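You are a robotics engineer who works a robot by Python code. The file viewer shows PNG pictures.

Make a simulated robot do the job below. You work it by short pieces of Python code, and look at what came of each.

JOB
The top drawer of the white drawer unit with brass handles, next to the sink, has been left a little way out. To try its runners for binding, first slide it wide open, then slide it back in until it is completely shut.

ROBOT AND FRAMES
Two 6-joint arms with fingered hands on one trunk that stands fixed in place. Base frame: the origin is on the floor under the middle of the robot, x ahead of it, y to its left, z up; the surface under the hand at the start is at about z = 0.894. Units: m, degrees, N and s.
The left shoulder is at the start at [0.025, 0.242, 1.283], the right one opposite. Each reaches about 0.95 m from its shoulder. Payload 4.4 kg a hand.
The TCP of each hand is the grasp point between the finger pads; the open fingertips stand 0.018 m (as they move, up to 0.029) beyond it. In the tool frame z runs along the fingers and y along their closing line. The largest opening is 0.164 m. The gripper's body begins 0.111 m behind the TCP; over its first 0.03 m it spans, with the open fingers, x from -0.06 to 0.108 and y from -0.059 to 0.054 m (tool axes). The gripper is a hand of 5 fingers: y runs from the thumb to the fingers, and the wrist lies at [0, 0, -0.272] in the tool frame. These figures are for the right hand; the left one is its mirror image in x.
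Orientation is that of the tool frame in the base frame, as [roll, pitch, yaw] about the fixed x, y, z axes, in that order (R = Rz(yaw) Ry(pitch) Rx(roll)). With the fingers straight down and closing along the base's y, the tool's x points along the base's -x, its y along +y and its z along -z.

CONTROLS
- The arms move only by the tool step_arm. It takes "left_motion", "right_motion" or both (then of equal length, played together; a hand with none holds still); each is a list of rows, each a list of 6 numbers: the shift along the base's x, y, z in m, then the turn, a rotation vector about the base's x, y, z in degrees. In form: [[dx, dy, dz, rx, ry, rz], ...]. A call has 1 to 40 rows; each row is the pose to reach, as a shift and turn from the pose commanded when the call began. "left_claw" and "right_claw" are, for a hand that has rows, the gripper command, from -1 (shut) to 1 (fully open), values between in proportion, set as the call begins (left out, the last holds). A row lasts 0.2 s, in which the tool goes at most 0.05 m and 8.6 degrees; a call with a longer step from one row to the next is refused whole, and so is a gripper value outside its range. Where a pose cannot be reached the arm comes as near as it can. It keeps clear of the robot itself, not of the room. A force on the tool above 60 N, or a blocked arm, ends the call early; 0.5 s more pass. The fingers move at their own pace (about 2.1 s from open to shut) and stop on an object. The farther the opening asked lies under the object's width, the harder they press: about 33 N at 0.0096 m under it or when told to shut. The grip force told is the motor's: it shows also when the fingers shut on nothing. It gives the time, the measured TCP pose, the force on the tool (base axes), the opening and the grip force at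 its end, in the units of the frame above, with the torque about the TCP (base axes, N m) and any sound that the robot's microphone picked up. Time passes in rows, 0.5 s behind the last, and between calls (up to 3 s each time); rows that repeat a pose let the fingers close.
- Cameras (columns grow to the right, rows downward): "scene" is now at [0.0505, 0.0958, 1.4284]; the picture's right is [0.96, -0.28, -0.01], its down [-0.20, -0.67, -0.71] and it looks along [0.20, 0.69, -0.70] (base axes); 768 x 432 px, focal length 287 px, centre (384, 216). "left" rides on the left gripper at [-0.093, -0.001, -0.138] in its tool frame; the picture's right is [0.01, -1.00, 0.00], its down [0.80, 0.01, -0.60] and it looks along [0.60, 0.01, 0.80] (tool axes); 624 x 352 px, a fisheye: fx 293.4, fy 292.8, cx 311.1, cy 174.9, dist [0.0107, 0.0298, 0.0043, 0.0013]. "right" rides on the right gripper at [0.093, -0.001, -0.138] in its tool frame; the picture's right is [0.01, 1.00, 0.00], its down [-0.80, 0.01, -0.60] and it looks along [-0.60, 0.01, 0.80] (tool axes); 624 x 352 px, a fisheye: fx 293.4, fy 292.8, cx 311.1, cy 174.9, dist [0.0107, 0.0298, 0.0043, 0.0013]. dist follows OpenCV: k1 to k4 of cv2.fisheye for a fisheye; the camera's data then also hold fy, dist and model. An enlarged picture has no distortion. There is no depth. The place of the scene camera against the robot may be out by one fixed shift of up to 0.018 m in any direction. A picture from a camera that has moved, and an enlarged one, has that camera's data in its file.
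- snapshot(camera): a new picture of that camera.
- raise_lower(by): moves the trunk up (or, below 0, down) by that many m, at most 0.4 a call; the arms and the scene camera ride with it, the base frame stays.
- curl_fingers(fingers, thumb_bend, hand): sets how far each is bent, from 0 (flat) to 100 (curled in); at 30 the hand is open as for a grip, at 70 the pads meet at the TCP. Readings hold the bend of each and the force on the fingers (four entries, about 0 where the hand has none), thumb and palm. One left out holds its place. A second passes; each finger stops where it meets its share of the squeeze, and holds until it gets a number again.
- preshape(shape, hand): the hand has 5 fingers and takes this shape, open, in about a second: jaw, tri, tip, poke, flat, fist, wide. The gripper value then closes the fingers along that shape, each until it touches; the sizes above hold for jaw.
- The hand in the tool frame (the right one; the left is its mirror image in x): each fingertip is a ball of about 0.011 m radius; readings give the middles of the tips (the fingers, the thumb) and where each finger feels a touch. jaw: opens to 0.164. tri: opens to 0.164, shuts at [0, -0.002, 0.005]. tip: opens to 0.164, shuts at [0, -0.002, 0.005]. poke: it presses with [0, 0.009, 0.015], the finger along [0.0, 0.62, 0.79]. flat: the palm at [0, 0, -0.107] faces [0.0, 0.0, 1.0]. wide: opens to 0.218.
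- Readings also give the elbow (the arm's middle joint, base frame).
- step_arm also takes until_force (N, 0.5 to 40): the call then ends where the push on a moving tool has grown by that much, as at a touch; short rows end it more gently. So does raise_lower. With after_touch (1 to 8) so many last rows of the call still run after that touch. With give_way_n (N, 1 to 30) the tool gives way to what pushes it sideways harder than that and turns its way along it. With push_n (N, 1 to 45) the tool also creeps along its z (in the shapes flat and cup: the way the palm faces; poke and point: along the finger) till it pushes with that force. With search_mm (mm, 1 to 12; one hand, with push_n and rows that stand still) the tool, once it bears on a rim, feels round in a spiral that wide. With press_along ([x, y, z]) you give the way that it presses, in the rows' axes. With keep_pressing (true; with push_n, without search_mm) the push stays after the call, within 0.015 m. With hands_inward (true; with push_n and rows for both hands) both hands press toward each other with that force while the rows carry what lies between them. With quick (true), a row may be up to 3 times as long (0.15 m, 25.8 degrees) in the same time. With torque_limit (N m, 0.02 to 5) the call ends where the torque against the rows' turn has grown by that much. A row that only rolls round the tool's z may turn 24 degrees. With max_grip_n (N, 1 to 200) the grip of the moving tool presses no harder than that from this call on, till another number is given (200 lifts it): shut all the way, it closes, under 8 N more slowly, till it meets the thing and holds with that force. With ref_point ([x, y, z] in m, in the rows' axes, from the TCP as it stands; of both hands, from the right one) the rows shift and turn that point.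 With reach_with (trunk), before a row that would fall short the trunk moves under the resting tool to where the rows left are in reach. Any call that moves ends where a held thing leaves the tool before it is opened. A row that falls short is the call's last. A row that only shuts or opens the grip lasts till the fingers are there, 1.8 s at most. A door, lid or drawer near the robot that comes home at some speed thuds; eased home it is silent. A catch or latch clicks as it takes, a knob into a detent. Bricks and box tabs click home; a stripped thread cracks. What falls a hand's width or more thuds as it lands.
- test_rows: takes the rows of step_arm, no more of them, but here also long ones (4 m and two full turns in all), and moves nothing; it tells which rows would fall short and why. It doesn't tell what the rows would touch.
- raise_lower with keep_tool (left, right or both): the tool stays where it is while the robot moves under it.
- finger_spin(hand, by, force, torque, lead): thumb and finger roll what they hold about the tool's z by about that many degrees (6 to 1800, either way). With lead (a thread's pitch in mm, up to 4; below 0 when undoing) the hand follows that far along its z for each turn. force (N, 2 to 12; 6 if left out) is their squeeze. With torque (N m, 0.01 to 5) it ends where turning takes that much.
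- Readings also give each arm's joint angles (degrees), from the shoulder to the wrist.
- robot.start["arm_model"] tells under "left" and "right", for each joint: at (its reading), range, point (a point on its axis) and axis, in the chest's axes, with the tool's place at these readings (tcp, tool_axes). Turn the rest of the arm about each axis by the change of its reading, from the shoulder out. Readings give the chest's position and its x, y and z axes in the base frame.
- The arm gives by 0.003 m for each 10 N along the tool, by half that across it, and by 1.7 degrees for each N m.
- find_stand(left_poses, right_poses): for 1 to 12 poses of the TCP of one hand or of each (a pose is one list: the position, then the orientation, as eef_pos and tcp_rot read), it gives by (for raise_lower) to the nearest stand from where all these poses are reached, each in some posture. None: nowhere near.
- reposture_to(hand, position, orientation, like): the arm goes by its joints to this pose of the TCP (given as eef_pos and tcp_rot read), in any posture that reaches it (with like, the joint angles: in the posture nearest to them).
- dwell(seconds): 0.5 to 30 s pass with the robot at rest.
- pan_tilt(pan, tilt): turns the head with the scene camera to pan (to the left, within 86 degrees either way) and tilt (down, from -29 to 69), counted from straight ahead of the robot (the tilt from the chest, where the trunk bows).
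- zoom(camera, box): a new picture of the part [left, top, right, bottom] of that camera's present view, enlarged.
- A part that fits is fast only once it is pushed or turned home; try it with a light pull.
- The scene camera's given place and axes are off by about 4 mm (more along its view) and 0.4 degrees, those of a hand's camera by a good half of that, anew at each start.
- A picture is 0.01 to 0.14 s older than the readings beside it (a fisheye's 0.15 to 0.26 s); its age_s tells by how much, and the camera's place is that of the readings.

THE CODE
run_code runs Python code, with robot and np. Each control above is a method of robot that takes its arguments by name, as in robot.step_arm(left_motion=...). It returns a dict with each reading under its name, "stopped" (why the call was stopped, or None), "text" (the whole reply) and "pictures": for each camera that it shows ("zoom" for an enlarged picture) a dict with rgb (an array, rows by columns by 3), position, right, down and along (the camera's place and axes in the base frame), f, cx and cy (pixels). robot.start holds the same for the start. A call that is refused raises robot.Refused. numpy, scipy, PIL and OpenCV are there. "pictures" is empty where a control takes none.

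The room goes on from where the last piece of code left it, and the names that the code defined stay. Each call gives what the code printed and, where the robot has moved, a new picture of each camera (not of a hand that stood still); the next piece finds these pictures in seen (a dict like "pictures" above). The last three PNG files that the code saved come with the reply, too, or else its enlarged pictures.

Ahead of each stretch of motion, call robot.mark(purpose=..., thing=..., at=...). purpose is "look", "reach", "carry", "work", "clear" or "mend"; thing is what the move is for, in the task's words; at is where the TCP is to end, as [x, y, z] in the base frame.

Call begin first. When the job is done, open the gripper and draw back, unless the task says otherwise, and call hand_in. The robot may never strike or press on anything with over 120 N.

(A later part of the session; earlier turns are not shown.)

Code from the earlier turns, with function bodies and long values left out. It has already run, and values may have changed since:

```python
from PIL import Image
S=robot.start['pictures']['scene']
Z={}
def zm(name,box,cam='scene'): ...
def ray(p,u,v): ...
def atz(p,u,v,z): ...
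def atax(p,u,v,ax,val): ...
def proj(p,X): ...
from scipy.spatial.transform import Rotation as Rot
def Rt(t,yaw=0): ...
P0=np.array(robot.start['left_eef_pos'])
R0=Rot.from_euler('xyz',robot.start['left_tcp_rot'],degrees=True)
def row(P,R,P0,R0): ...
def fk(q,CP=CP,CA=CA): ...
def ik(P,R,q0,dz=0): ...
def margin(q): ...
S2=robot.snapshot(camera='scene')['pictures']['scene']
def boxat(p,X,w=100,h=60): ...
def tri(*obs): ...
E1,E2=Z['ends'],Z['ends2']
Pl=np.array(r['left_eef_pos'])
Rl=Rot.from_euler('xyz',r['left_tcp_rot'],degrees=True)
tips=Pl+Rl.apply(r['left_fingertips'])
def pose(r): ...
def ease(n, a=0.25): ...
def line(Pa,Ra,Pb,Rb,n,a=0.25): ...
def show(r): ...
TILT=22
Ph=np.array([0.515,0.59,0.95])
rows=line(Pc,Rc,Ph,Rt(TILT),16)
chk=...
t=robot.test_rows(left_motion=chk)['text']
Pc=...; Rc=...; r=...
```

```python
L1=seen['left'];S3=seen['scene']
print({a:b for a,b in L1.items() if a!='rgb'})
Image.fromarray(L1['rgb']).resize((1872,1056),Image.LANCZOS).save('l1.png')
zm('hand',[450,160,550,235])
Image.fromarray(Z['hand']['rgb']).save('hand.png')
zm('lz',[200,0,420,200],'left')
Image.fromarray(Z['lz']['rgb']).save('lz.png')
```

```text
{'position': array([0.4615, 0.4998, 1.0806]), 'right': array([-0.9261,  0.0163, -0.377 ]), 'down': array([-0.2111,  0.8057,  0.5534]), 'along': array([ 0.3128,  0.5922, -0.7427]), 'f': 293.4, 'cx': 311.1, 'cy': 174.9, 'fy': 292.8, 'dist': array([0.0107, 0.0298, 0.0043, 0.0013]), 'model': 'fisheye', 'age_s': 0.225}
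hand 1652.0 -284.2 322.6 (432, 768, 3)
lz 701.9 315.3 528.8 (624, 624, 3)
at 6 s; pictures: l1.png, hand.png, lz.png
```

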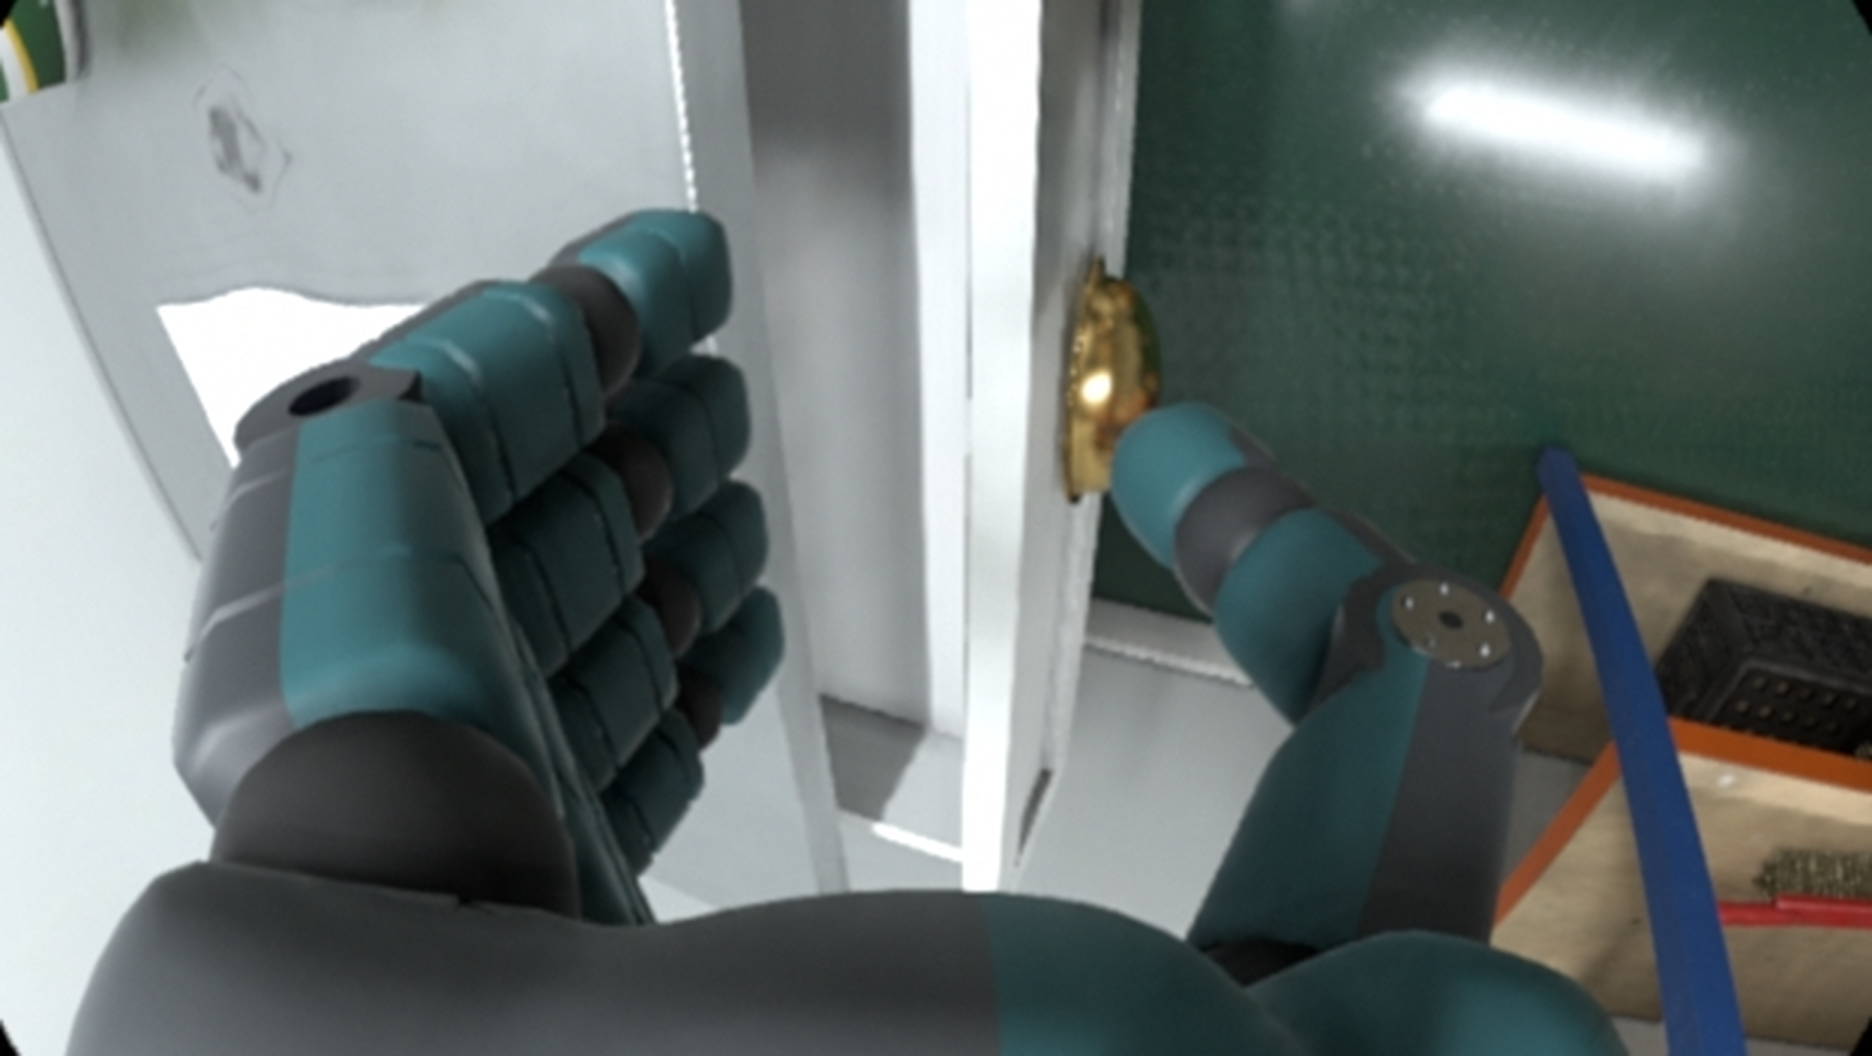

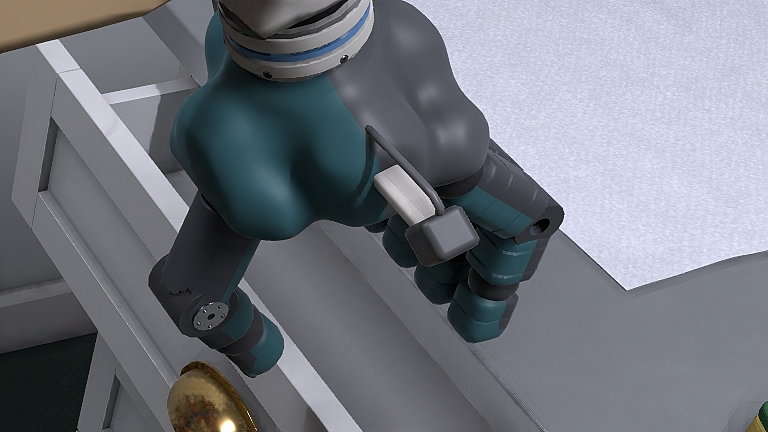

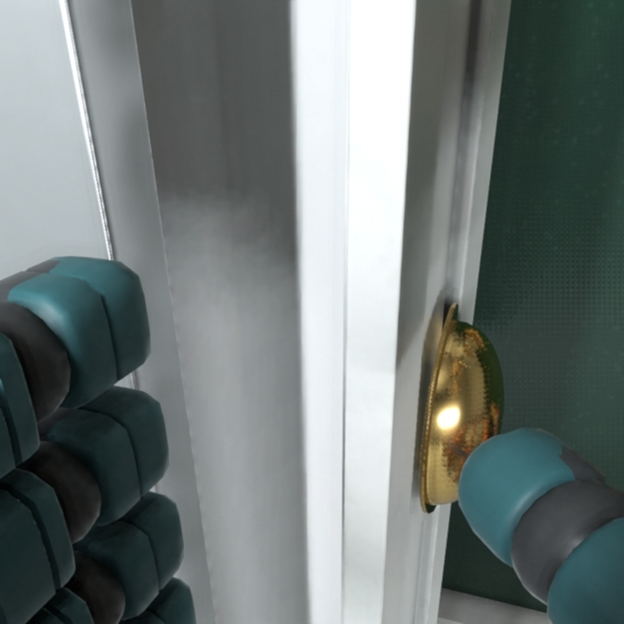

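```python
def yline(*obs):
    # a line along y: intersect the rays in the x-z plane
    A=np.zeros((2,2));b=np.zeros(2)
    for p,u,v in obs:
        o,d=ray(p,u,v);o=o[[0,2]];d=d[[0,2]];d/=np.linalg.norm(d);M=np.eye(2)-np.outer(d,d);A+=M;b+=M@o
    return np.linalg.solve(A,b)
LZ=Z['lz'];H=Z['hand']
print('front outer top edge',yline((LZ,405,200),(H,333,431)),yline((LZ,387,550),(H,58,72)))
print('front inner top edge',yline((LZ,347,200),(H,362,431)),yline((LZ,343,550),(H,80,68)))
print('worktop top edge',yline((LZ,98,200),(H,541,431)))
print('worktop low edge',yline((LZ,160,200),(H,507,431)))
print('handle near end',tri((LZ,454,304),(Z['h1'],397,302)),'far',tri((LZ,429,511),(Z['h1'],297,160)))
for z in (0.866,0.872): print('outer edge',z,[atz(LZ,u,v,z) for u,v in((415,0),(405,200),(387,550))],'inner',atz(LZ,347,200,z))
for z in (0.83,0.84,0.85,0.86): print('inner wall edge',z,atz(LZ,297,200,z))
print('side wall outer top at front', tri((E1,418,61),(E2,355,139)),'inner',tri((E1,397,37),(E2,338,118)))
print('side wall top at x=.543', atax(E1,418,61,0,0.5432),atax(E1,397,37,0,0.5432))
print('far side wall',atax(H,103,94,0,0.5432),atax(H,112,104,0,0.5432))
K=tri((L1,326/3,396/3),(H,540,229));print('knuckle',K)
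Pl,Rl=pose(r);print('in tool',Rl.inv().apply(K[0]-Pl))
K=tri((L1,1450/3,620/3),(H,211,316));print('thumb knuckle',K,Rl.inv().apply(K[0]-Pl))
tips=Pl+Rl.apply(r['left_fingertips']);print(tips,[proj(H,t) for t in tips],[proj(LZ,t) for t in tips])
```

```text
front outer top edge [0.5126 0.8977] [0.5134 0.8931]
front inner top edge [0.5288 0.8951] [0.5303 0.8916]
worktop top edge [0.5299 0.9939]
worktop low edge [0.534  0.9725]
handle near end (array([0.5196, 0.5932, 0.7976]), np.float64(0.0032)) far (array([0.5176, 0.69  , 0.8087]), np.float64(0.0007))
outer edge 0.866 [array([0.5217, 0.4976, 0.866 ]), array([0.5214, 0.5441, 0.866 ]), array([0.521 , 0.6733, 0.866 ])] inner [0.5394 0.5452 0.866 ]
outer edge 0.872 [array([0.52  , 0.4977, 0.872 ]), array([0.5198, 0.5429, 0.872 ]), array([0.5193, 0.6685, 0.872 ])] inner [0.5372 0.5439 0.872 ]
inner wall edge 0.83 [0.5716 0.5539 0.83  ]
inner wall edge 0.84 [0.5672 0.5518 0.84  ]
inner wall edge 0.85 [0.5628 0.5496 0.85  ]
inner wall edge 0.86 [0.5584 0.5475 0.86  ]
side wall outer top at front (array([0.5493, 0.3673, 0.8701]), np.float64(0.0012)) inner (array([0.5456, 0.3775, 0.8744]), np.float64(0.0009))
side wall top at x=.543 [0.5432 0.3627 0.8775] [0.5432 0.3751 0.8776]
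far side wall [0.5432 0.8777 0.8769] [0.5432 0.8647 0.878 ]
knuckle (array([0.5828, 0.5483, 1.0229]), np.float64(0.0006))
in tool [-0.0433  0.0908 -0.0403]
thumb knuckle (array([0.4295, 0.5689, 0.99  ]), np.float64(0.0003)) [-0.0229 -0.0636 -0.068 ]
[[0.5594 0.5482 0.9635]
 [0.5584 0.5771 0.9623]
 [0.5586 0.6053 0.9626]
 [0.5591 0.6339 0.9631]
 [0.4699 0.5912 0.9291]] [array([457.9595, 330.1021]), array([421.6294, 293.6748]), array([390.6874, 257.2684]), array([361.1944, 221.6099]), array([236.4523, 356.769 ])] [array([ 96.0197, 305.8741]), array([127.6015, 427.6596]), array([145.3744, 525.7149]), array([159.2434, 608.5963]), array([526.2007, 479.127 ])]
at 6 s; pictures: none, as the robot has not moved
```

```python
Pg=np.array([0.527,0.59,0.846])
robot.mark(purpose='reach',thing="top drawer's front",at=list(map(float,Pg)))
r=robot.step_arm(left_motion=line(Pc,Rc,Pg,Rc,7,0.35),left_claw=-0.4)
show(r);Pc=Pg
Image.fromarray(robot.snapshot(camera='left')['pictures']['left']['rgb']).resize((1248,704),Image.LANCZOS).save('l2.png')
zm('hand2',[455,190,555,265]);Image.fromarray(Z['hand2']['rgb']).save('hand2.png')
```

```text
stopped: None
  clock 8.5
  left_eef_pos [0.5257, 0.5901, 0.8494]
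  left_tcp_rot [157.8, 0.2, 89.8]
  left_wrist_force [0.1, 0.9, 0.2]
  left_torque [0.01, 0.0, 0.0]
  left_width 0.0492
  left_grip_force 0.1
  left_finger forces [0.1, 0.0, 0.0, 0.0, 0.1, 0.0]
  left_fingertips [[-0.0432, 0.0361, 0.0064], [-0.0138, 0.0363, 0.0061], [0.0147, 0.0361, 0.0059], [0.0429, 0.0361, 0.0058], [-0.0002, -0.0384, 0.0034]]
  left_joint angles [9.7, 46.7, 0.0, 68.7, 52.1, -62.6, -14.4]
  left_elbow [0.1077, 0.4968, 1.1568]
  chest position [0.0092, 0.0028, 1.3918]
left joints allow a turn about the tool's z of: [150.0, -180.0]
hand2 1652.0 -313.0 149.8 (432, 768, 3)
at 9 s; pictures: scene, left, l2.png, hand2.png
```

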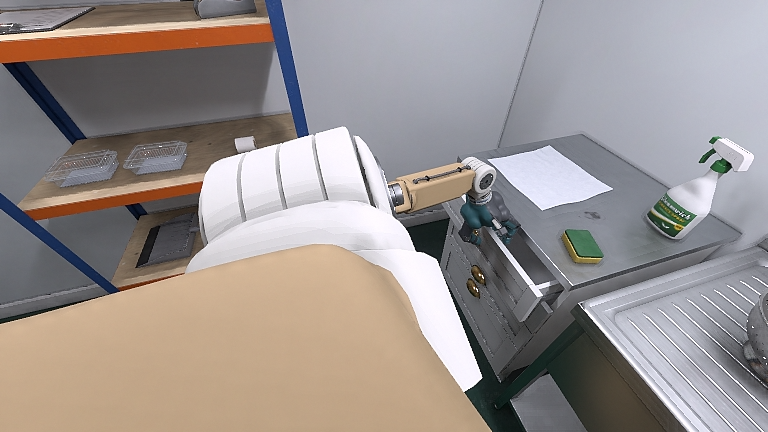

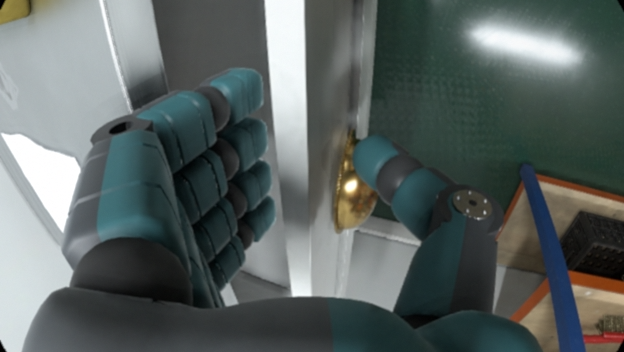

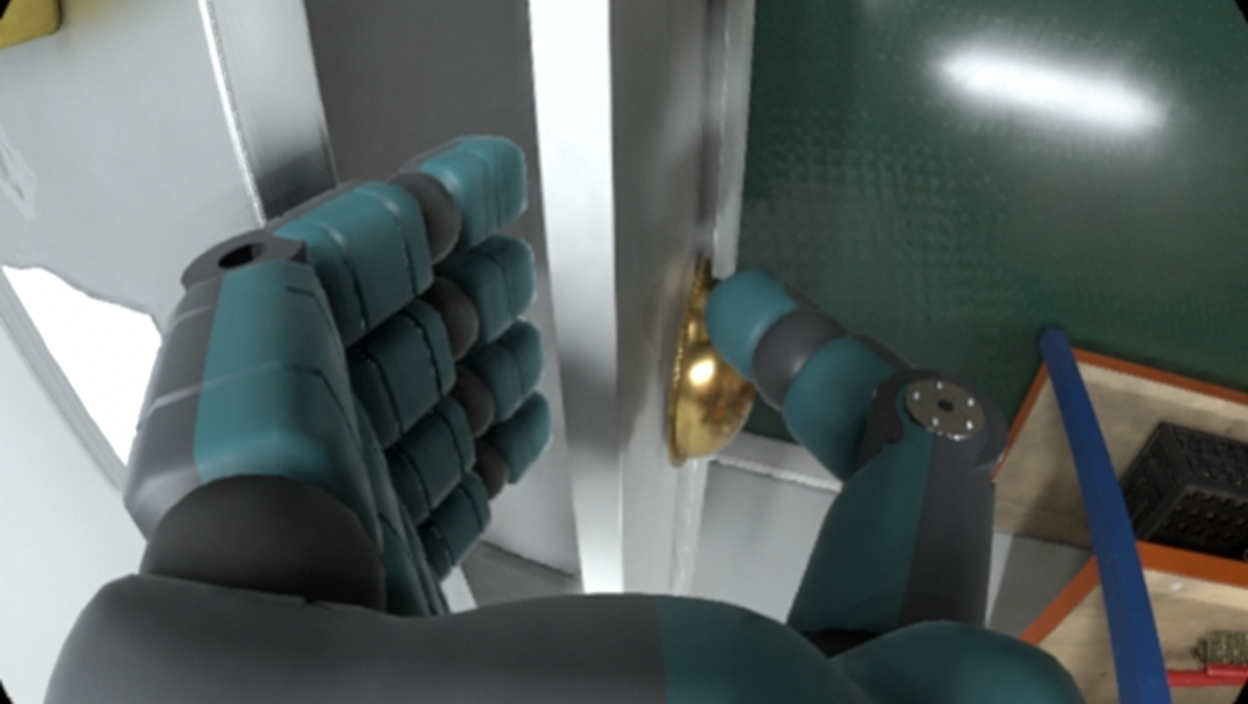

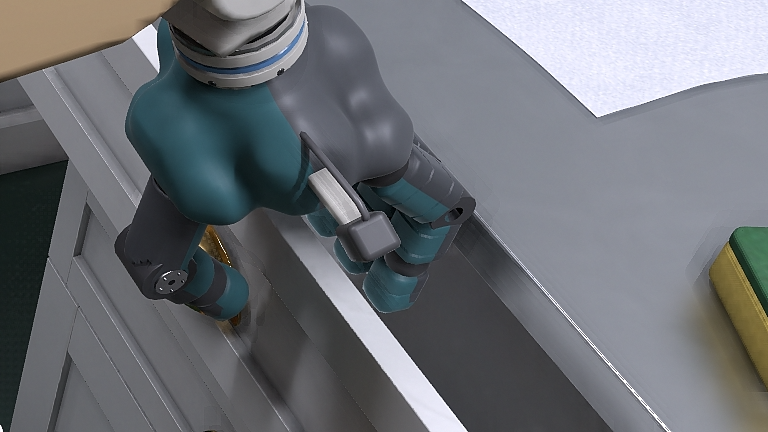

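```python
L2=robot.snapshot(camera='left')['pictures']['left']
print('outer',yline((LZ,405,200),(L2,613/2,200/2)),'inner',yline((LZ,347,200),(L2,540/2,200/2)))
print('worktop top',yline((LZ,98,200),(L2,228/2,100/2)),'low',yline((LZ,160,200),(L2,320/2,100/2)))
for z in (0.86,0.866,0.872): print(z,atz(L2,613/2,100,z),atz(L2,540/2,100,z))
Pl,Rl=pose(r);print(Pl+Rl.apply(r['left_fingertips']))
```

```text
outer [0.5233 0.8595] inner [0.5399 0.8645]
worktop top [0.6069 0.8963] low [0.6015 0.8721]
0.86 [0.523  0.5482 0.86  ] [0.5426 0.5507 0.86  ]
0.866 [0.5204 0.5456 0.866 ] [0.539 0.548 0.866]
0.872 [0.5178 0.543  0.872 ] [0.5354 0.5452 0.872 ]
[[0.5614 0.5468 0.8573]
 [0.5616 0.5762 0.8575]
 [0.5614 0.6047 0.8575]
 [0.5615 0.6329 0.8575]
 [0.4914 0.59   0.8317]]
at 9 s; pictures: none, as the robot has not moved
```

```python
print('knuckle now',atax(L2,119,127.5,1,0.590-0.054))
robot.mark(purpose='reach',thing="top drawer's front",at=[0.525,0.59,0.842])
rows=[[0,0,-0.002,0,0,0],[-0.0005,0,-0.005,0,0,0],[-0.001,0,-0.007,0,0,0],[-0.001,0,-0.007,0,0,0]]
r=robot.step_arm(left_motion=rows,left_claw=-1)
show(r)
Pl,Rl=pose(r);print(Pl+Rl.apply(r['left_fingertips']))
```

```text
knuckle now [0.5674 0.536  0.927 ]
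stopped: None
  clock 9.8
  left_eef_pos [0.526, 0.59, 0.8435]
  left_tcp_rot [157.7, 0.3, 89.6]
  left_wrist_force [0.3, 0.6, 1.7]
  left_torque [0.03, -0.05, -0.03]
  left_width 0.0292
  left_grip_force 0.0
  left_finger forces [0.3, 0.5, 0.7, 0.7, 0.0, 0.1]
  left_fingertips [[-0.0432, 0.0259, 0.0059], [-0.0142, 0.026, 0.006], [0.0141, 0.0261, 0.0071], [0.0426, 0.0256, 0.0069], [0.0001, -0.0281, 0.0032]]
  left_joint angles [9.7, 46.3, 0.0, 67.9, 52.1, -61.9, -15.1]
  left_elbow [0.104, 0.496, 1.1572]
  chest position [0.0097, 0.003, 1.3916]
left joints allow a turn about the tool's z of: [150.0, -180.0]
[[0.5519 0.5466 0.8481]
 [0.5522 0.5756 0.8479]
 [0.5529 0.6039 0.8468]
 [0.5526 0.6324 0.8466]
 [0.5012 0.5902 0.8299]]
at 10 s; pictures: scene, left
```

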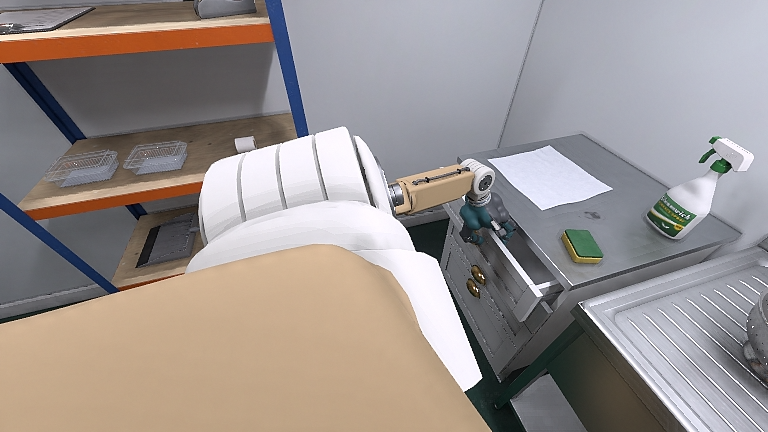

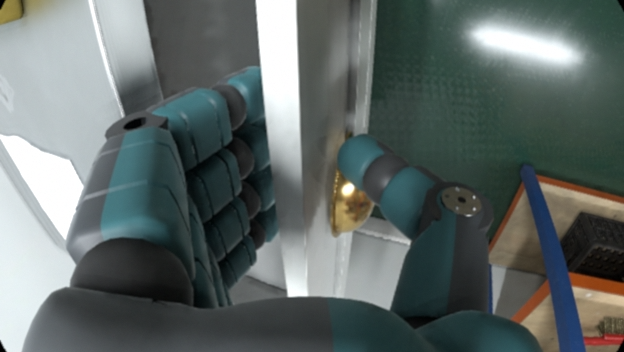

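```python
robot.mark(purpose='work',thing='top drawer: slide it wide open',at=[0.386,0.59,0.843])
rows=[[0,0,0,0,0,0]]+[[float(-0.14*s),0,0,0,0,0] for s in ease(10,0.3)]
r=robot.step_arm(left_motion=rows,left_claw=-1)
show(r)
Pl,Rl=pose(r);print(Pl+Rl.apply(r['left_fingertips']))
```

```text
stopped: None
  clock 12.6
  left_eef_pos [0.3847, 0.5894, 0.8426]
  left_tcp_rot [157.9, 0.3, 89.9]
  left_wrist_force [4.3, 1.0, -1.3]
  left_torque [0.05, 0.04, 0.06]
  left_width 0.0161
  left_grip_force 32.9
  left_finger forces [9.3, 9.0, 8.8, 8.7, 27.5, 0.1]
  left_fingertips [[-0.0433, 0.0279, 0.0064], [-0.0138, 0.0281, 0.0065], [0.0137, 0.0281, 0.007], [0.0428, 0.0285, 0.0076], [0.0, -0.011, 0.0023]]
  left_joint angles [-16.1, 56.8, 0.0, 90.3, 59.8, -52.3, -5.8]
  left_elbow [-0.0339, 0.5376, 1.2041]
  chest position [0.0084, 0.0037, 1.3914]
left joints allow a turn about the tool's z of: [160.0, -180.0]
[[0.4129 0.5461 0.8474]
 [0.4132 0.5756 0.8472]
 [0.4134 0.6031 0.8466]
 [0.414  0.6322 0.8461]
 [0.3754 0.5894 0.8363]]
at 13 s; pictures: scene, left
```

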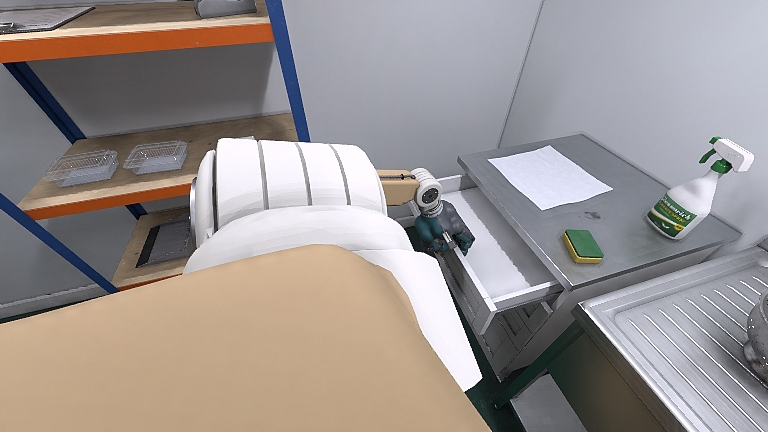

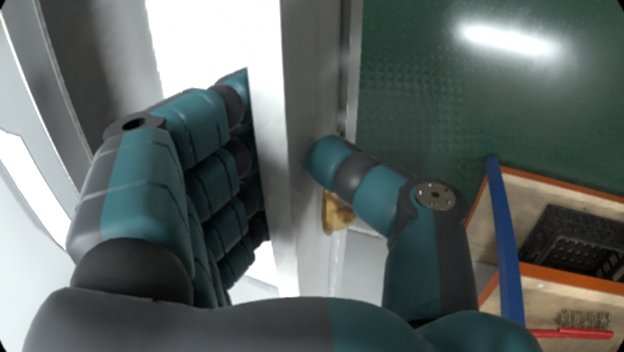

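```python
rows=[[-0.01*i,0,0,0,0,0] for i in range(1,27)]
print(robot.test_rows(left_motion=rows)['text'])
robot.mark(purpose='work',thing='top drawer: slide it wide open',at=[0.2,0.59,0.843])
r=robot.step_arm(left_motion=rows,until_force=12)
show(r)
Pl,Rl=pose(r);print(Pl+Rl.apply(r['left_fingertips']))
```

```text
every row is in reach
left fingertips at the last pose, as now bent (base frame): [[0.153, 0.547, 0.847], [0.153, 0.576, 0.847], [0.153, 0.604, 0.847], [0.153, 0.633, 0.847], [0.115, 0.59, 0.837]]
stopped: stopped in row 26 (left hand): the force on the tool changed by as much as was asked; the commanded pose now lies on the row's line, as far along as the tool got
  clock 23.4
  left_eef_pos [0.1433, 0.5903, 0.8423]
  left_tcp_rot [158.0, 0.4, 89.9]
  left_wrist_force [5.6, -4.6, -1.8]
  left_torque [0.07, 0.19, 0.04]
  left_width 0.0167
  left_grip_force 32.9
  left_finger forces [10.2, 9.8, 9.4, 9.1, 29.1, 0.0]
  left_fingertips [[-0.0433, 0.0279, 0.0064], [-0.0138, 0.0281, 0.0065], [0.0137, 0.0281, 0.007], [0.0428, 0.0285, 0.0076], [0.0, -0.011, 0.0023]]
  left_joint angles [-58.5, 71.5, 0.0, 104.6, 70.0, -16.9, -5.8]
  left_elbow [-0.1571, 0.5514, 1.3601]
  chest position [0.0065, 0.0038, 1.3912]
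left joints allow a turn about the tool's z of: [170.0, -180.0]
stopped in row 26 (left hand): the force on the tool changed by as much as was asked; the commanded pose now lies on the row's line, as far along as the tool got
[[0.1715 0.547  0.8471]
 [0.1718 0.5765 0.8469]
 [0.172  0.604  0.8462]
 [0.1726 0.6331 0.8456]
 [0.134  0.5903 0.836 ]]
at 23 s; pictures: scene, left
```

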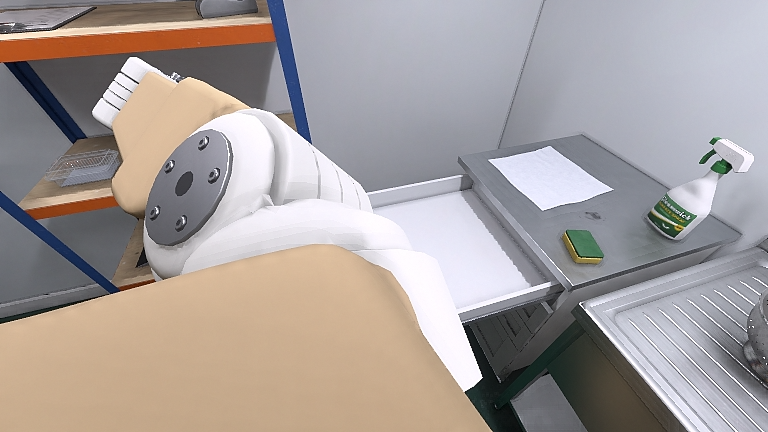

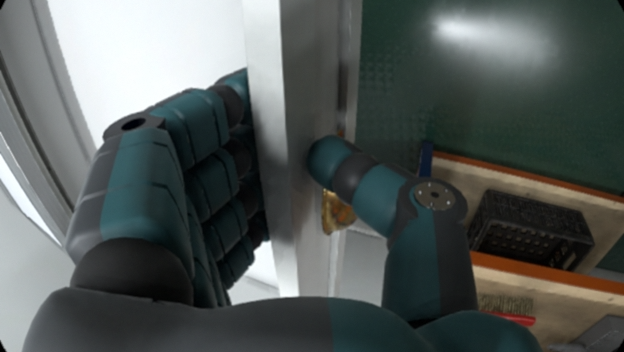

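```python
zm('open',[365,160,585,330]);Image.fromarray(Z['open']['rgb']).save('open.png')
zm('open2',[480,255,590,335]);Image.fromarray(Z['open2']['rgb']).save('open2.png')
L3=robot.snapshot(camera='left')['pictures']['left']
Image.fromarray(L3['rgb']).resize((1248,704),Image.LANCZOS).save('l3.png')
print(r['text'])
```

```text
open 728.8 152.8 142.3 (432, 768, 3)
open2 1548.7 -431.4 -210.6 (432, 768, 3)
clock: 23.4
left_eef_pos: [0.1433, 0.5903, 0.8423]
left_tcp_rot: [158.0, 0.4, 89.9]
left_wrist_force: [5.6, -4.6, -1.8]
left_torque: [0.07, 0.19, 0.04]
left_width: 0.0167
left_grip_force: 32.9
left_shape: jaw
left_bend: [62.0, 72.0]
left_finger forces: [10.2, 9.8, 9.4, 9.1, 29.1, 0.0]
left_fingertips: [[-0.0433, 0.0279, 0.0064], [-0.0138, 0.0281, 0.0065], [0.0137, 0.0281, 0.007], [0.0428, 0.0285, 0.0076], [0.0, -0.011, 0.0023]]
left_touch: [[-0.0427, 0.0198, 0.0043], [-0.014, 0.0196, 0.0041], [0.0133, 0.02, 0.0052], [0.0432, 0.0202, 0.0051], [0.0003, -0.0018, 0.0062]]
left_joint angles: [-58.5, 71.5, 0.0, 104.6, 70.0, -16.9, -5.8]
left_elbow: [-0.1571, 0.5514, 1.3601]
right_eef_pos: [0.662, -0.2398, 1.0704]
right_tcp_rot: [-179.8, -0.2, -180.0]
right_wrist_force: [-0.4, 1.0, 0.0]
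right_torque: [0.0, 0.01, -0.04]
right_width: 0.164
right_grip_force: 0.0
right_shape: jaw
right_bend: [30.0, 30.0]
right_finger forces: [0.0, 0.0, 0.0, 0.1, 0.1, 0.1]
right_fingertips: [[0.0427, 0.0931, 0.0065], [0.0134, 0.0935, 0.0071], [-0.0132, 0.0925, 0.0074], [-0.0433, 0.0932, 0.0065], [0.0, -0.0955, 0.0042]]
right_joint angles: [56.5, 15.9, 0.0, 59.7, 18.1, -114.5, -81.2]
right_elbow: [0.3494, -0.2812, 1.2372]
left joints allow a turn about the tool's z of: [170.0, -180.0]
trunk travel left (down, up): [-0.644, 0.098]
chest position: [0.0065, 0.0038, 1.3912]
chest axes: [[1.0, 0.0004, -0.0063], [-0.0004, 1.0, -0.0023], [0.0063, 0.0023, 1.0]]
head pan, tilt: [73.5, 44.1]
stopped in row 26 (left hand): the force on the tool changed by as much as was asked; the commanded pose now lies on the row's line, as far along as the tool got
at 23 s; pictures: open.png, open2.png, l3.png
```

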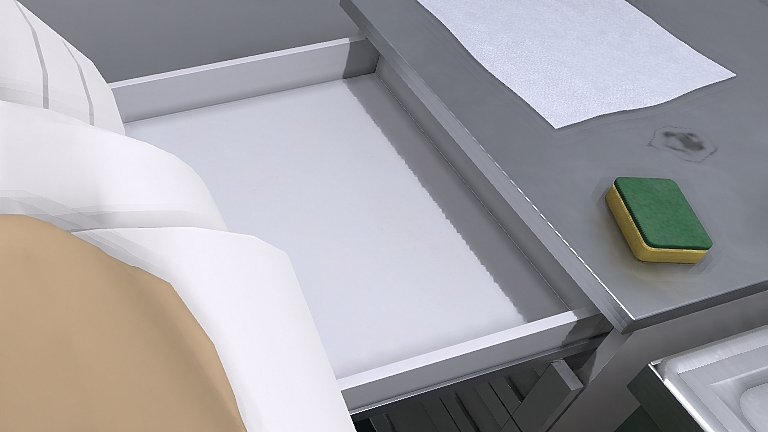

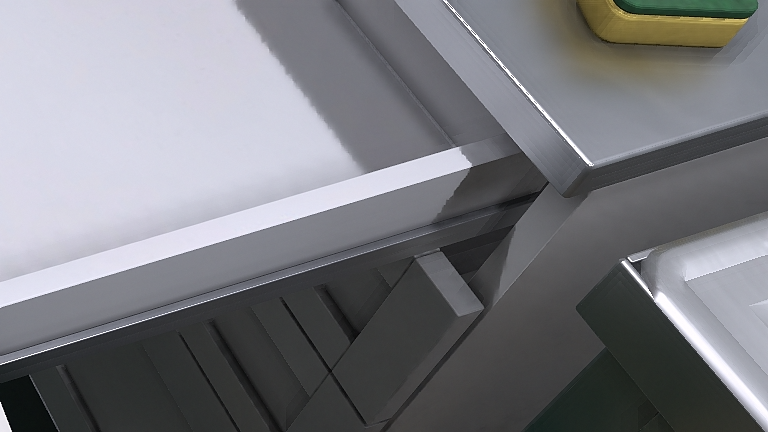

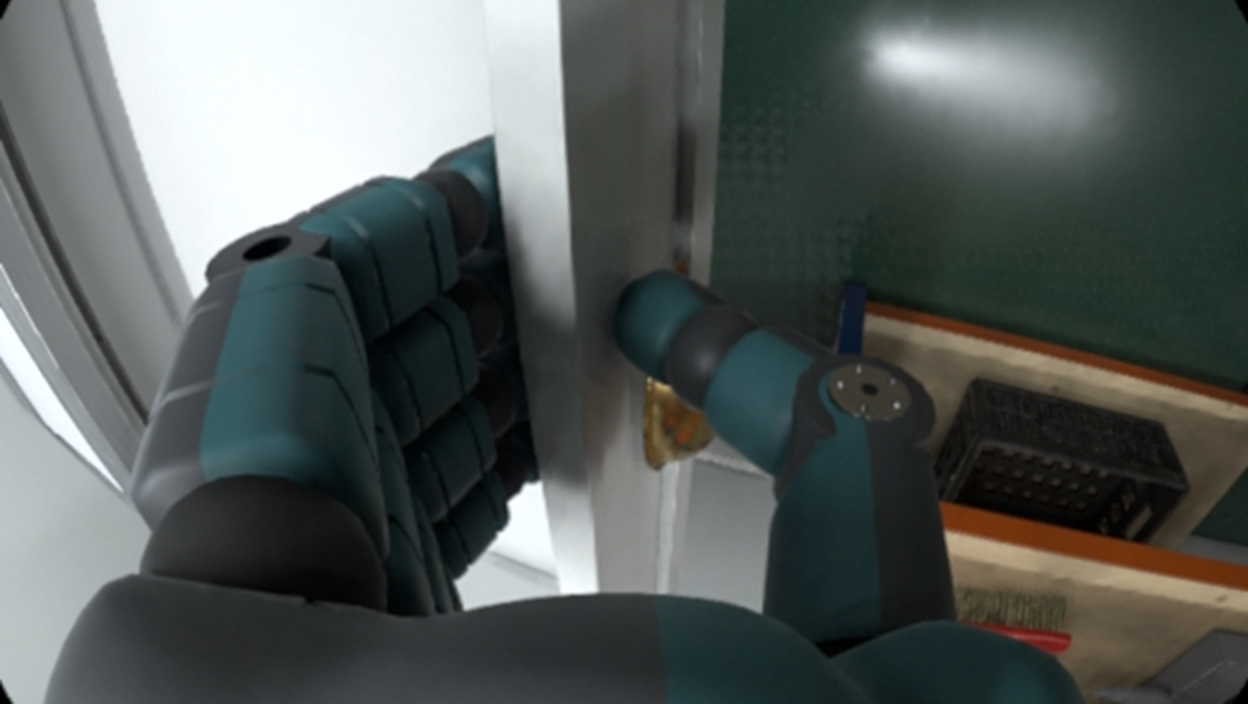

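```python
Pc,Rc=pose(r)
dx=0.472-Pc[0]
rows=[[float(dx*s),0,0,0,0,0] for s in ease(18,0.22)]
# check the finish beforehand: thumb stays on the front, hand tips back and opens
def tcp_from_thumb(T,t,ty): return np.array(T)-Rt(t).apply([0,ty,0.003])
plan=[([0.46,0.59,0.836],22,-0.011),([0.458,0.59,0.833],36,-0.045),([0.46,0.59,0.83],50,-0.078),([0.55,0.59,0.83],50,-0.078),([0.635,0.59,0.83],50,-0.078)]
q=np.array(r['left_joint angles']);
for x in (0.25,0.35): q,e=ik(np.array([x,0.59,0.843]),Rt(22),q,0.11)
for T,t,ty in plan:
    P=tcp_from_thumb(T,t,ty);q,e=ik(P,Rt(t),q,0.11);print(P,q.round(0),round(e,4))
t=robot.test_rows(left_motion=[rows[8],rows[-1]]+[row(tcp_from_thumb(*p),Rt(p[1]),Pc,Rc) for p in plan])['text'];print(t)
assert 'every row is in reach' in t
robot.mark(purpose='work',thing='top drawer: slide it back in',at=[0.472,0.59,0.843])
r=robot.step_arm(left_motion=rows)
show(r)
Pl,Rl=pose(r);print(Pl+Rl.apply(r['left_fingertips']))
```

```text
[0.4691 0.59   0.8429] [  1.  50.   0.  77.  55. -60. -11.] 0.0
[0.4926 0.59   0.8619] [ -5.  51.   0.  80.  60. -43. -13.] 0.0
[0.5078 0.59   0.8917] [-10.  51.   0.  83.  68. -26. -20.] 0.0
[0.5978 0.59   0.8917] [  6.  45.   0.  68.  66. -32. -27.] 0.0
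[0.6828 0.59   0.8917] [ 24.  40.   0.  46.  69. -33. -40.] 0.0
every row is in reach
left fingertips at the last pose, as now bent (base frame): [[0.707, 0.546, 0.909], [0.707, 0.575, 0.909], [0.707, 0.603, 0.909], [0.707, 0.632, 0.909], [0.678, 0.589, 0.882]]
stopped: None
  clock 27.3
  left_eef_pos [0.4691, 0.5905, 0.8427]
  left_tcp_rot [158.2, 0.3, 89.9]
  left_wrist_force [-4.6, -1.7, 5.7]
  left_torque [0.02, 0.1, 0.05]
  left_width 0.0171
  left_grip_force 32.9
  left_finger forces [9.3, 8.9, 8.9, 8.7, 34.2, 0.0]
  left_fingertips [[-0.0431, 0.0271, 0.006], [-0.0139, 0.0276, 0.0057], [0.0143, 0.0268, 0.0059], [0.043, 0.0267, 0.0053], [-0.0004, -0.0104, 0.001]]
  left_joint angles [0.1, 49.9, 0.0, 77.5, 55.1, -60.2, -11.2]
  left_elbow [0.0503, 0.5126, 1.1626]
  chest position [0.0076, 0.0007, 1.3916]
left joints allow a turn about the tool's z of: [160.0, -180.0]
[[0.4964 0.5474 0.8474]
 [0.4968 0.5766 0.8477]
 [0.4962 0.6048 0.8471]
 [0.4959 0.6335 0.8475]
 [0.4598 0.5901 0.8379]]
at 27 s; pictures: scene, left
```

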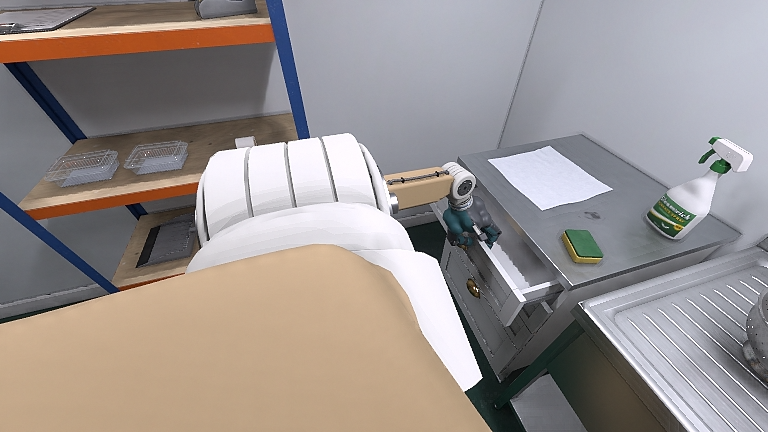

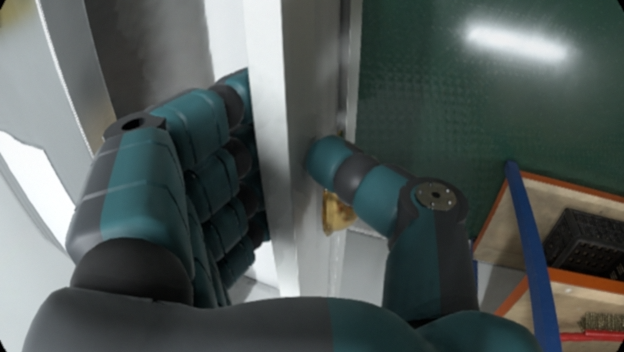

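```python
Pc,Rc=pose(r)
T0=Pc+Rc.apply(r['left_fingertips'][4])
T1=np.array([0.459,0.59,0.834]);TT=52
P1=tcp_from_thumb(T1,TT,-0.079)
rows=[]
for s in ease(11,0.2):
    t=22+(TT-22)*s;ty=-0.011+(-0.079+0.011)*s
    T=T0+(T1-T0)*s+np.array([-0.004*np.sin(np.pi*s),0,0])
    rows.append([float(x) for x in row(tcp_from_thumb(T,t,ty),Rt(t),Pc,Rc)])
print(np.array(rows))
robot.mark(purpose='work',thing='top drawer: fingers out, thumb on the front to shut it',at=list(map(float,P1)))
r=robot.step_arm(left_motion=rows,left_claw=0.58)
show(r)
Pl,Rl=pose(r);print(Pl+Rl.apply(r['left_fingertips']))
Image.fromarray(robot.snapshot(camera='left')['pictures']['left']['rgb']).resize((1248,704),Image.LANCZOS).save('l4.png')
```

```text
[[  0.001   -0.0004   0.0028   0.2991  -0.9793   0.1026]
 [  0.0044  -0.0004   0.0052   0.297   -3.308    0.1086]
 [  0.0092  -0.0004   0.0093   0.2938  -6.6869   0.1174]
 [  0.0138  -0.0004   0.0141   0.2904 -10.096    0.1262]
 [  0.0183  -0.0004   0.0197   0.2868 -13.5051   0.1349]
 [  0.0226  -0.0005   0.0259   0.2831 -16.9141   0.1436]
 [  0.0267  -0.0005   0.0328   0.2791 -20.3232   0.1522]
 [  0.0305  -0.0005   0.0402   0.275  -23.7323   0.1607]
 [  0.0338  -0.0005   0.0479   0.2707 -27.1095   0.1691]
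 [  0.0356  -0.0005   0.0535   0.2677 -29.4297   0.1748]
 [  0.0362  -0.0005   0.0554   0.2667 -30.2002   0.1767]]
stopped: None
  clock 30.1
  left_eef_pos [0.5075, 0.5888, 0.8977]
  left_tcp_rot [128.0, -0.2, 89.9]
  left_wrist_force [0.0, -0.2, 0.3]
  left_torque [0.0, -0.01, -0.01]
  left_width 0.1289
  left_grip_force 0.0
  left_finger forces [0.0, 0.0, 0.0, 0.1, 0.1, 0.0]
  left_fingertips [[-0.0423, 0.0759, 0.0068], [-0.0144, 0.0753, 0.0076], [0.0141, 0.0757, 0.0075], [0.0428, 0.0763, 0.0072], [0.0005, -0.0792, 0.0027]]
  left_joint angles [-12.5, 51.5, 0.0, 84.9, 68.3, -23.5, -19.2]
  left_elbow [-0.0167, 0.5189, 1.1738]
  chest position [0.0076, 0.0033, 1.3909]
left joints allow a turn about the tool's z of: [150.0, -190.0]
[[0.5595 0.5462 0.9532]
 [0.5598 0.5741 0.9523]
 [0.56   0.6026 0.9528]
 [0.5602 0.6313 0.9535]
 [0.4609 0.5896 0.8336]]
at 30 s; pictures: scene, left, l4.png
```

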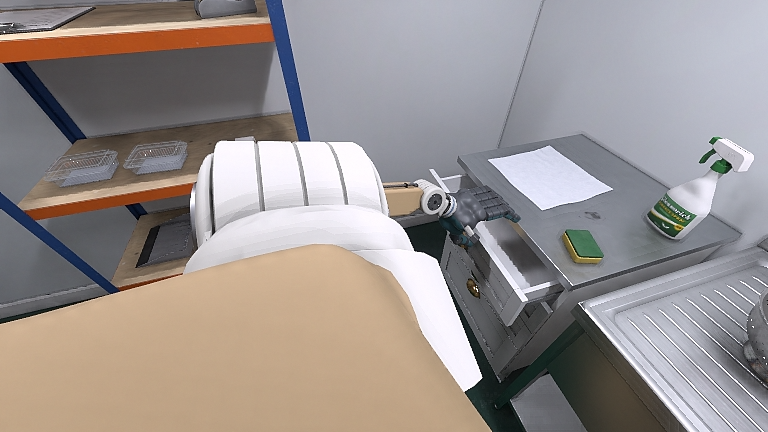

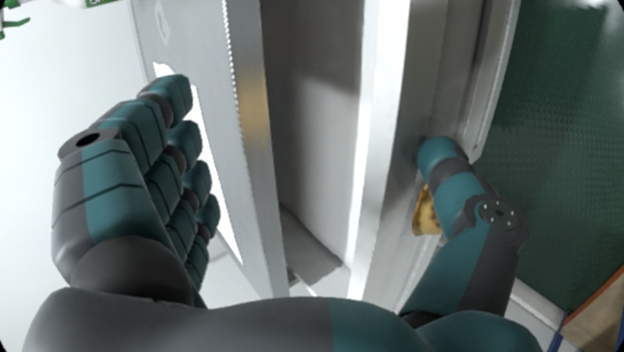

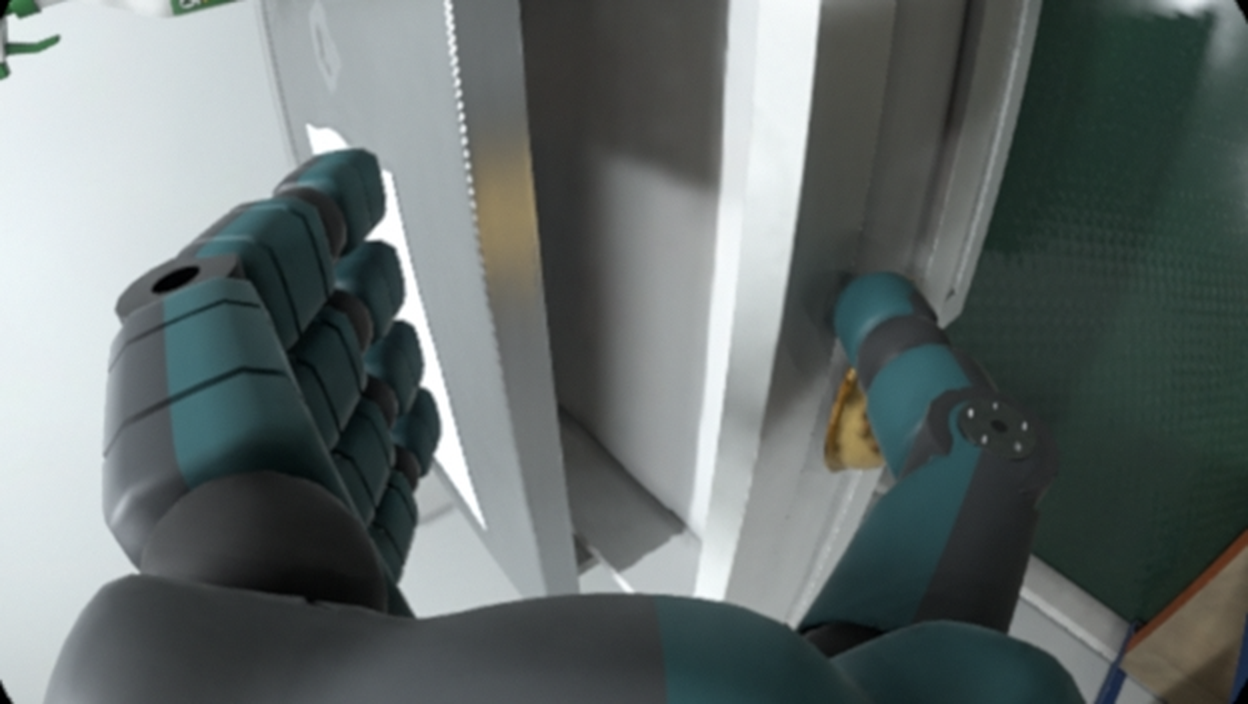

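```python
robot.mark(purpose='work',thing='top drawer: push it completely shut',at=[0.655,0.589,0.898])
r=robot.step_arm(left_motion=[[float(0.125*s),0,0,0,0,0] for s in ease(9,0.3)])
show(r)
if r['stopped'] is None and abs(r['left_wrist_force'][0])<12:
    r=robot.step_arm(left_motion=[[0.003*i,0,0,0,0,0] for i in range(1,16)],until_force=12)
    show(r)
Pl,Rl=pose(r);print(Pl+Rl.apply(r['left_fingertips']),r.get('left_touch'))
zm('shut',[500,265,610,341]);Image.fromarray(Z['shut']['rgb']).save('shut.png')
L5=robot.snapshot(camera='left')['pictures']['left']
Image.fromarray(L5['rgb']).resize((1248,704),Image.LANCZOS).save('l5.png')
```

```text
stopped: None
  clock 32.1
  left_eef_pos [0.6326, 0.5909, 0.8954]
  left_tcp_rot [128.4, 0.0, 89.8]
  left_wrist_force [-3.0, -0.8, -0.8]
  left_torque [0.01, 0.23, -0.02]
  left_width 0.129
  left_grip_force 0.0
  left_finger forces [0.1, 0.1, 0.1, 0.0, 3.4, 0.0]
  left_fingertips [[-0.0435, 0.0759, 0.0055], [-0.0138, 0.0763, 0.0055], [0.0138, 0.0759, 0.0064], [0.0436, 0.0763, 0.0059], [0.0005, -0.0792, 0.0027]]
  left_joint angles [10.4, 43.6, 0.0, 63.0, 67.9, -31.3, -30.7]
  left_elbow [0.1087, 0.4843, 1.1485]
  chest position [0.0092, 0.0035, 1.3914]
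left joints allow a turn about the tool's z of: [140.0, -200.0]
stopped: stopped in row 12 (left hand): the force on the tool changed by as much as was asked; the commanded pose now lies on the row's line, as far along as the tool got
  clock 35.0
  left_eef_pos [0.6561, 0.5914, 0.8956]
  left_tcp_rot [129.2, 0.2, 90.0]
  left_wrist_force [-6.1, -1.3, -0.3]
  left_torque [-0.08, 0.4, 0.06]
  left_width 0.1299
  left_grip_force 0.1
  left_finger forces [0.0, 0.1, 0.0, 0.0, 6.3, 0.0]
  left_fingertips [[-0.0435, 0.0759, 0.0055], [-0.0138, 0.0763, 0.0055], [0.0138, 0.0759, 0.0064], [0.0436, 0.0763, 0.0059], [-0.0004, -0.0808, 0.0034]]
  left_joint angles [15.8, 42.3, 0.0, 56.9, 67.2, -33.0, -32.6]
  left_elbow [0.144, 0.4742, 1.1498]
  chest position [0.0087, 0.0034, 1.3913]
left joints allow a turn about the tool's z of: [130.0, -210.0]
heard: click
stopped in row 12 (left hand): the force on the tool changed by as much as was asked; the commanded pose now lies on the row's line, as far along as the tool got
[[0.7083 0.5481 0.9511]
 [0.7086 0.5778 0.9513]
 [0.709  0.6054 0.9503]
 [0.7089 0.6352 0.9508]
 [0.6077 0.5908 0.8308]] [None, None, None, None, [-0.0002, -0.0733, 0.0127]]
shut 1630.2 -588.0 -278.5 (432, 768, 3)
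at 35 s; pictures: scene, left, shut.png, l5.png
```

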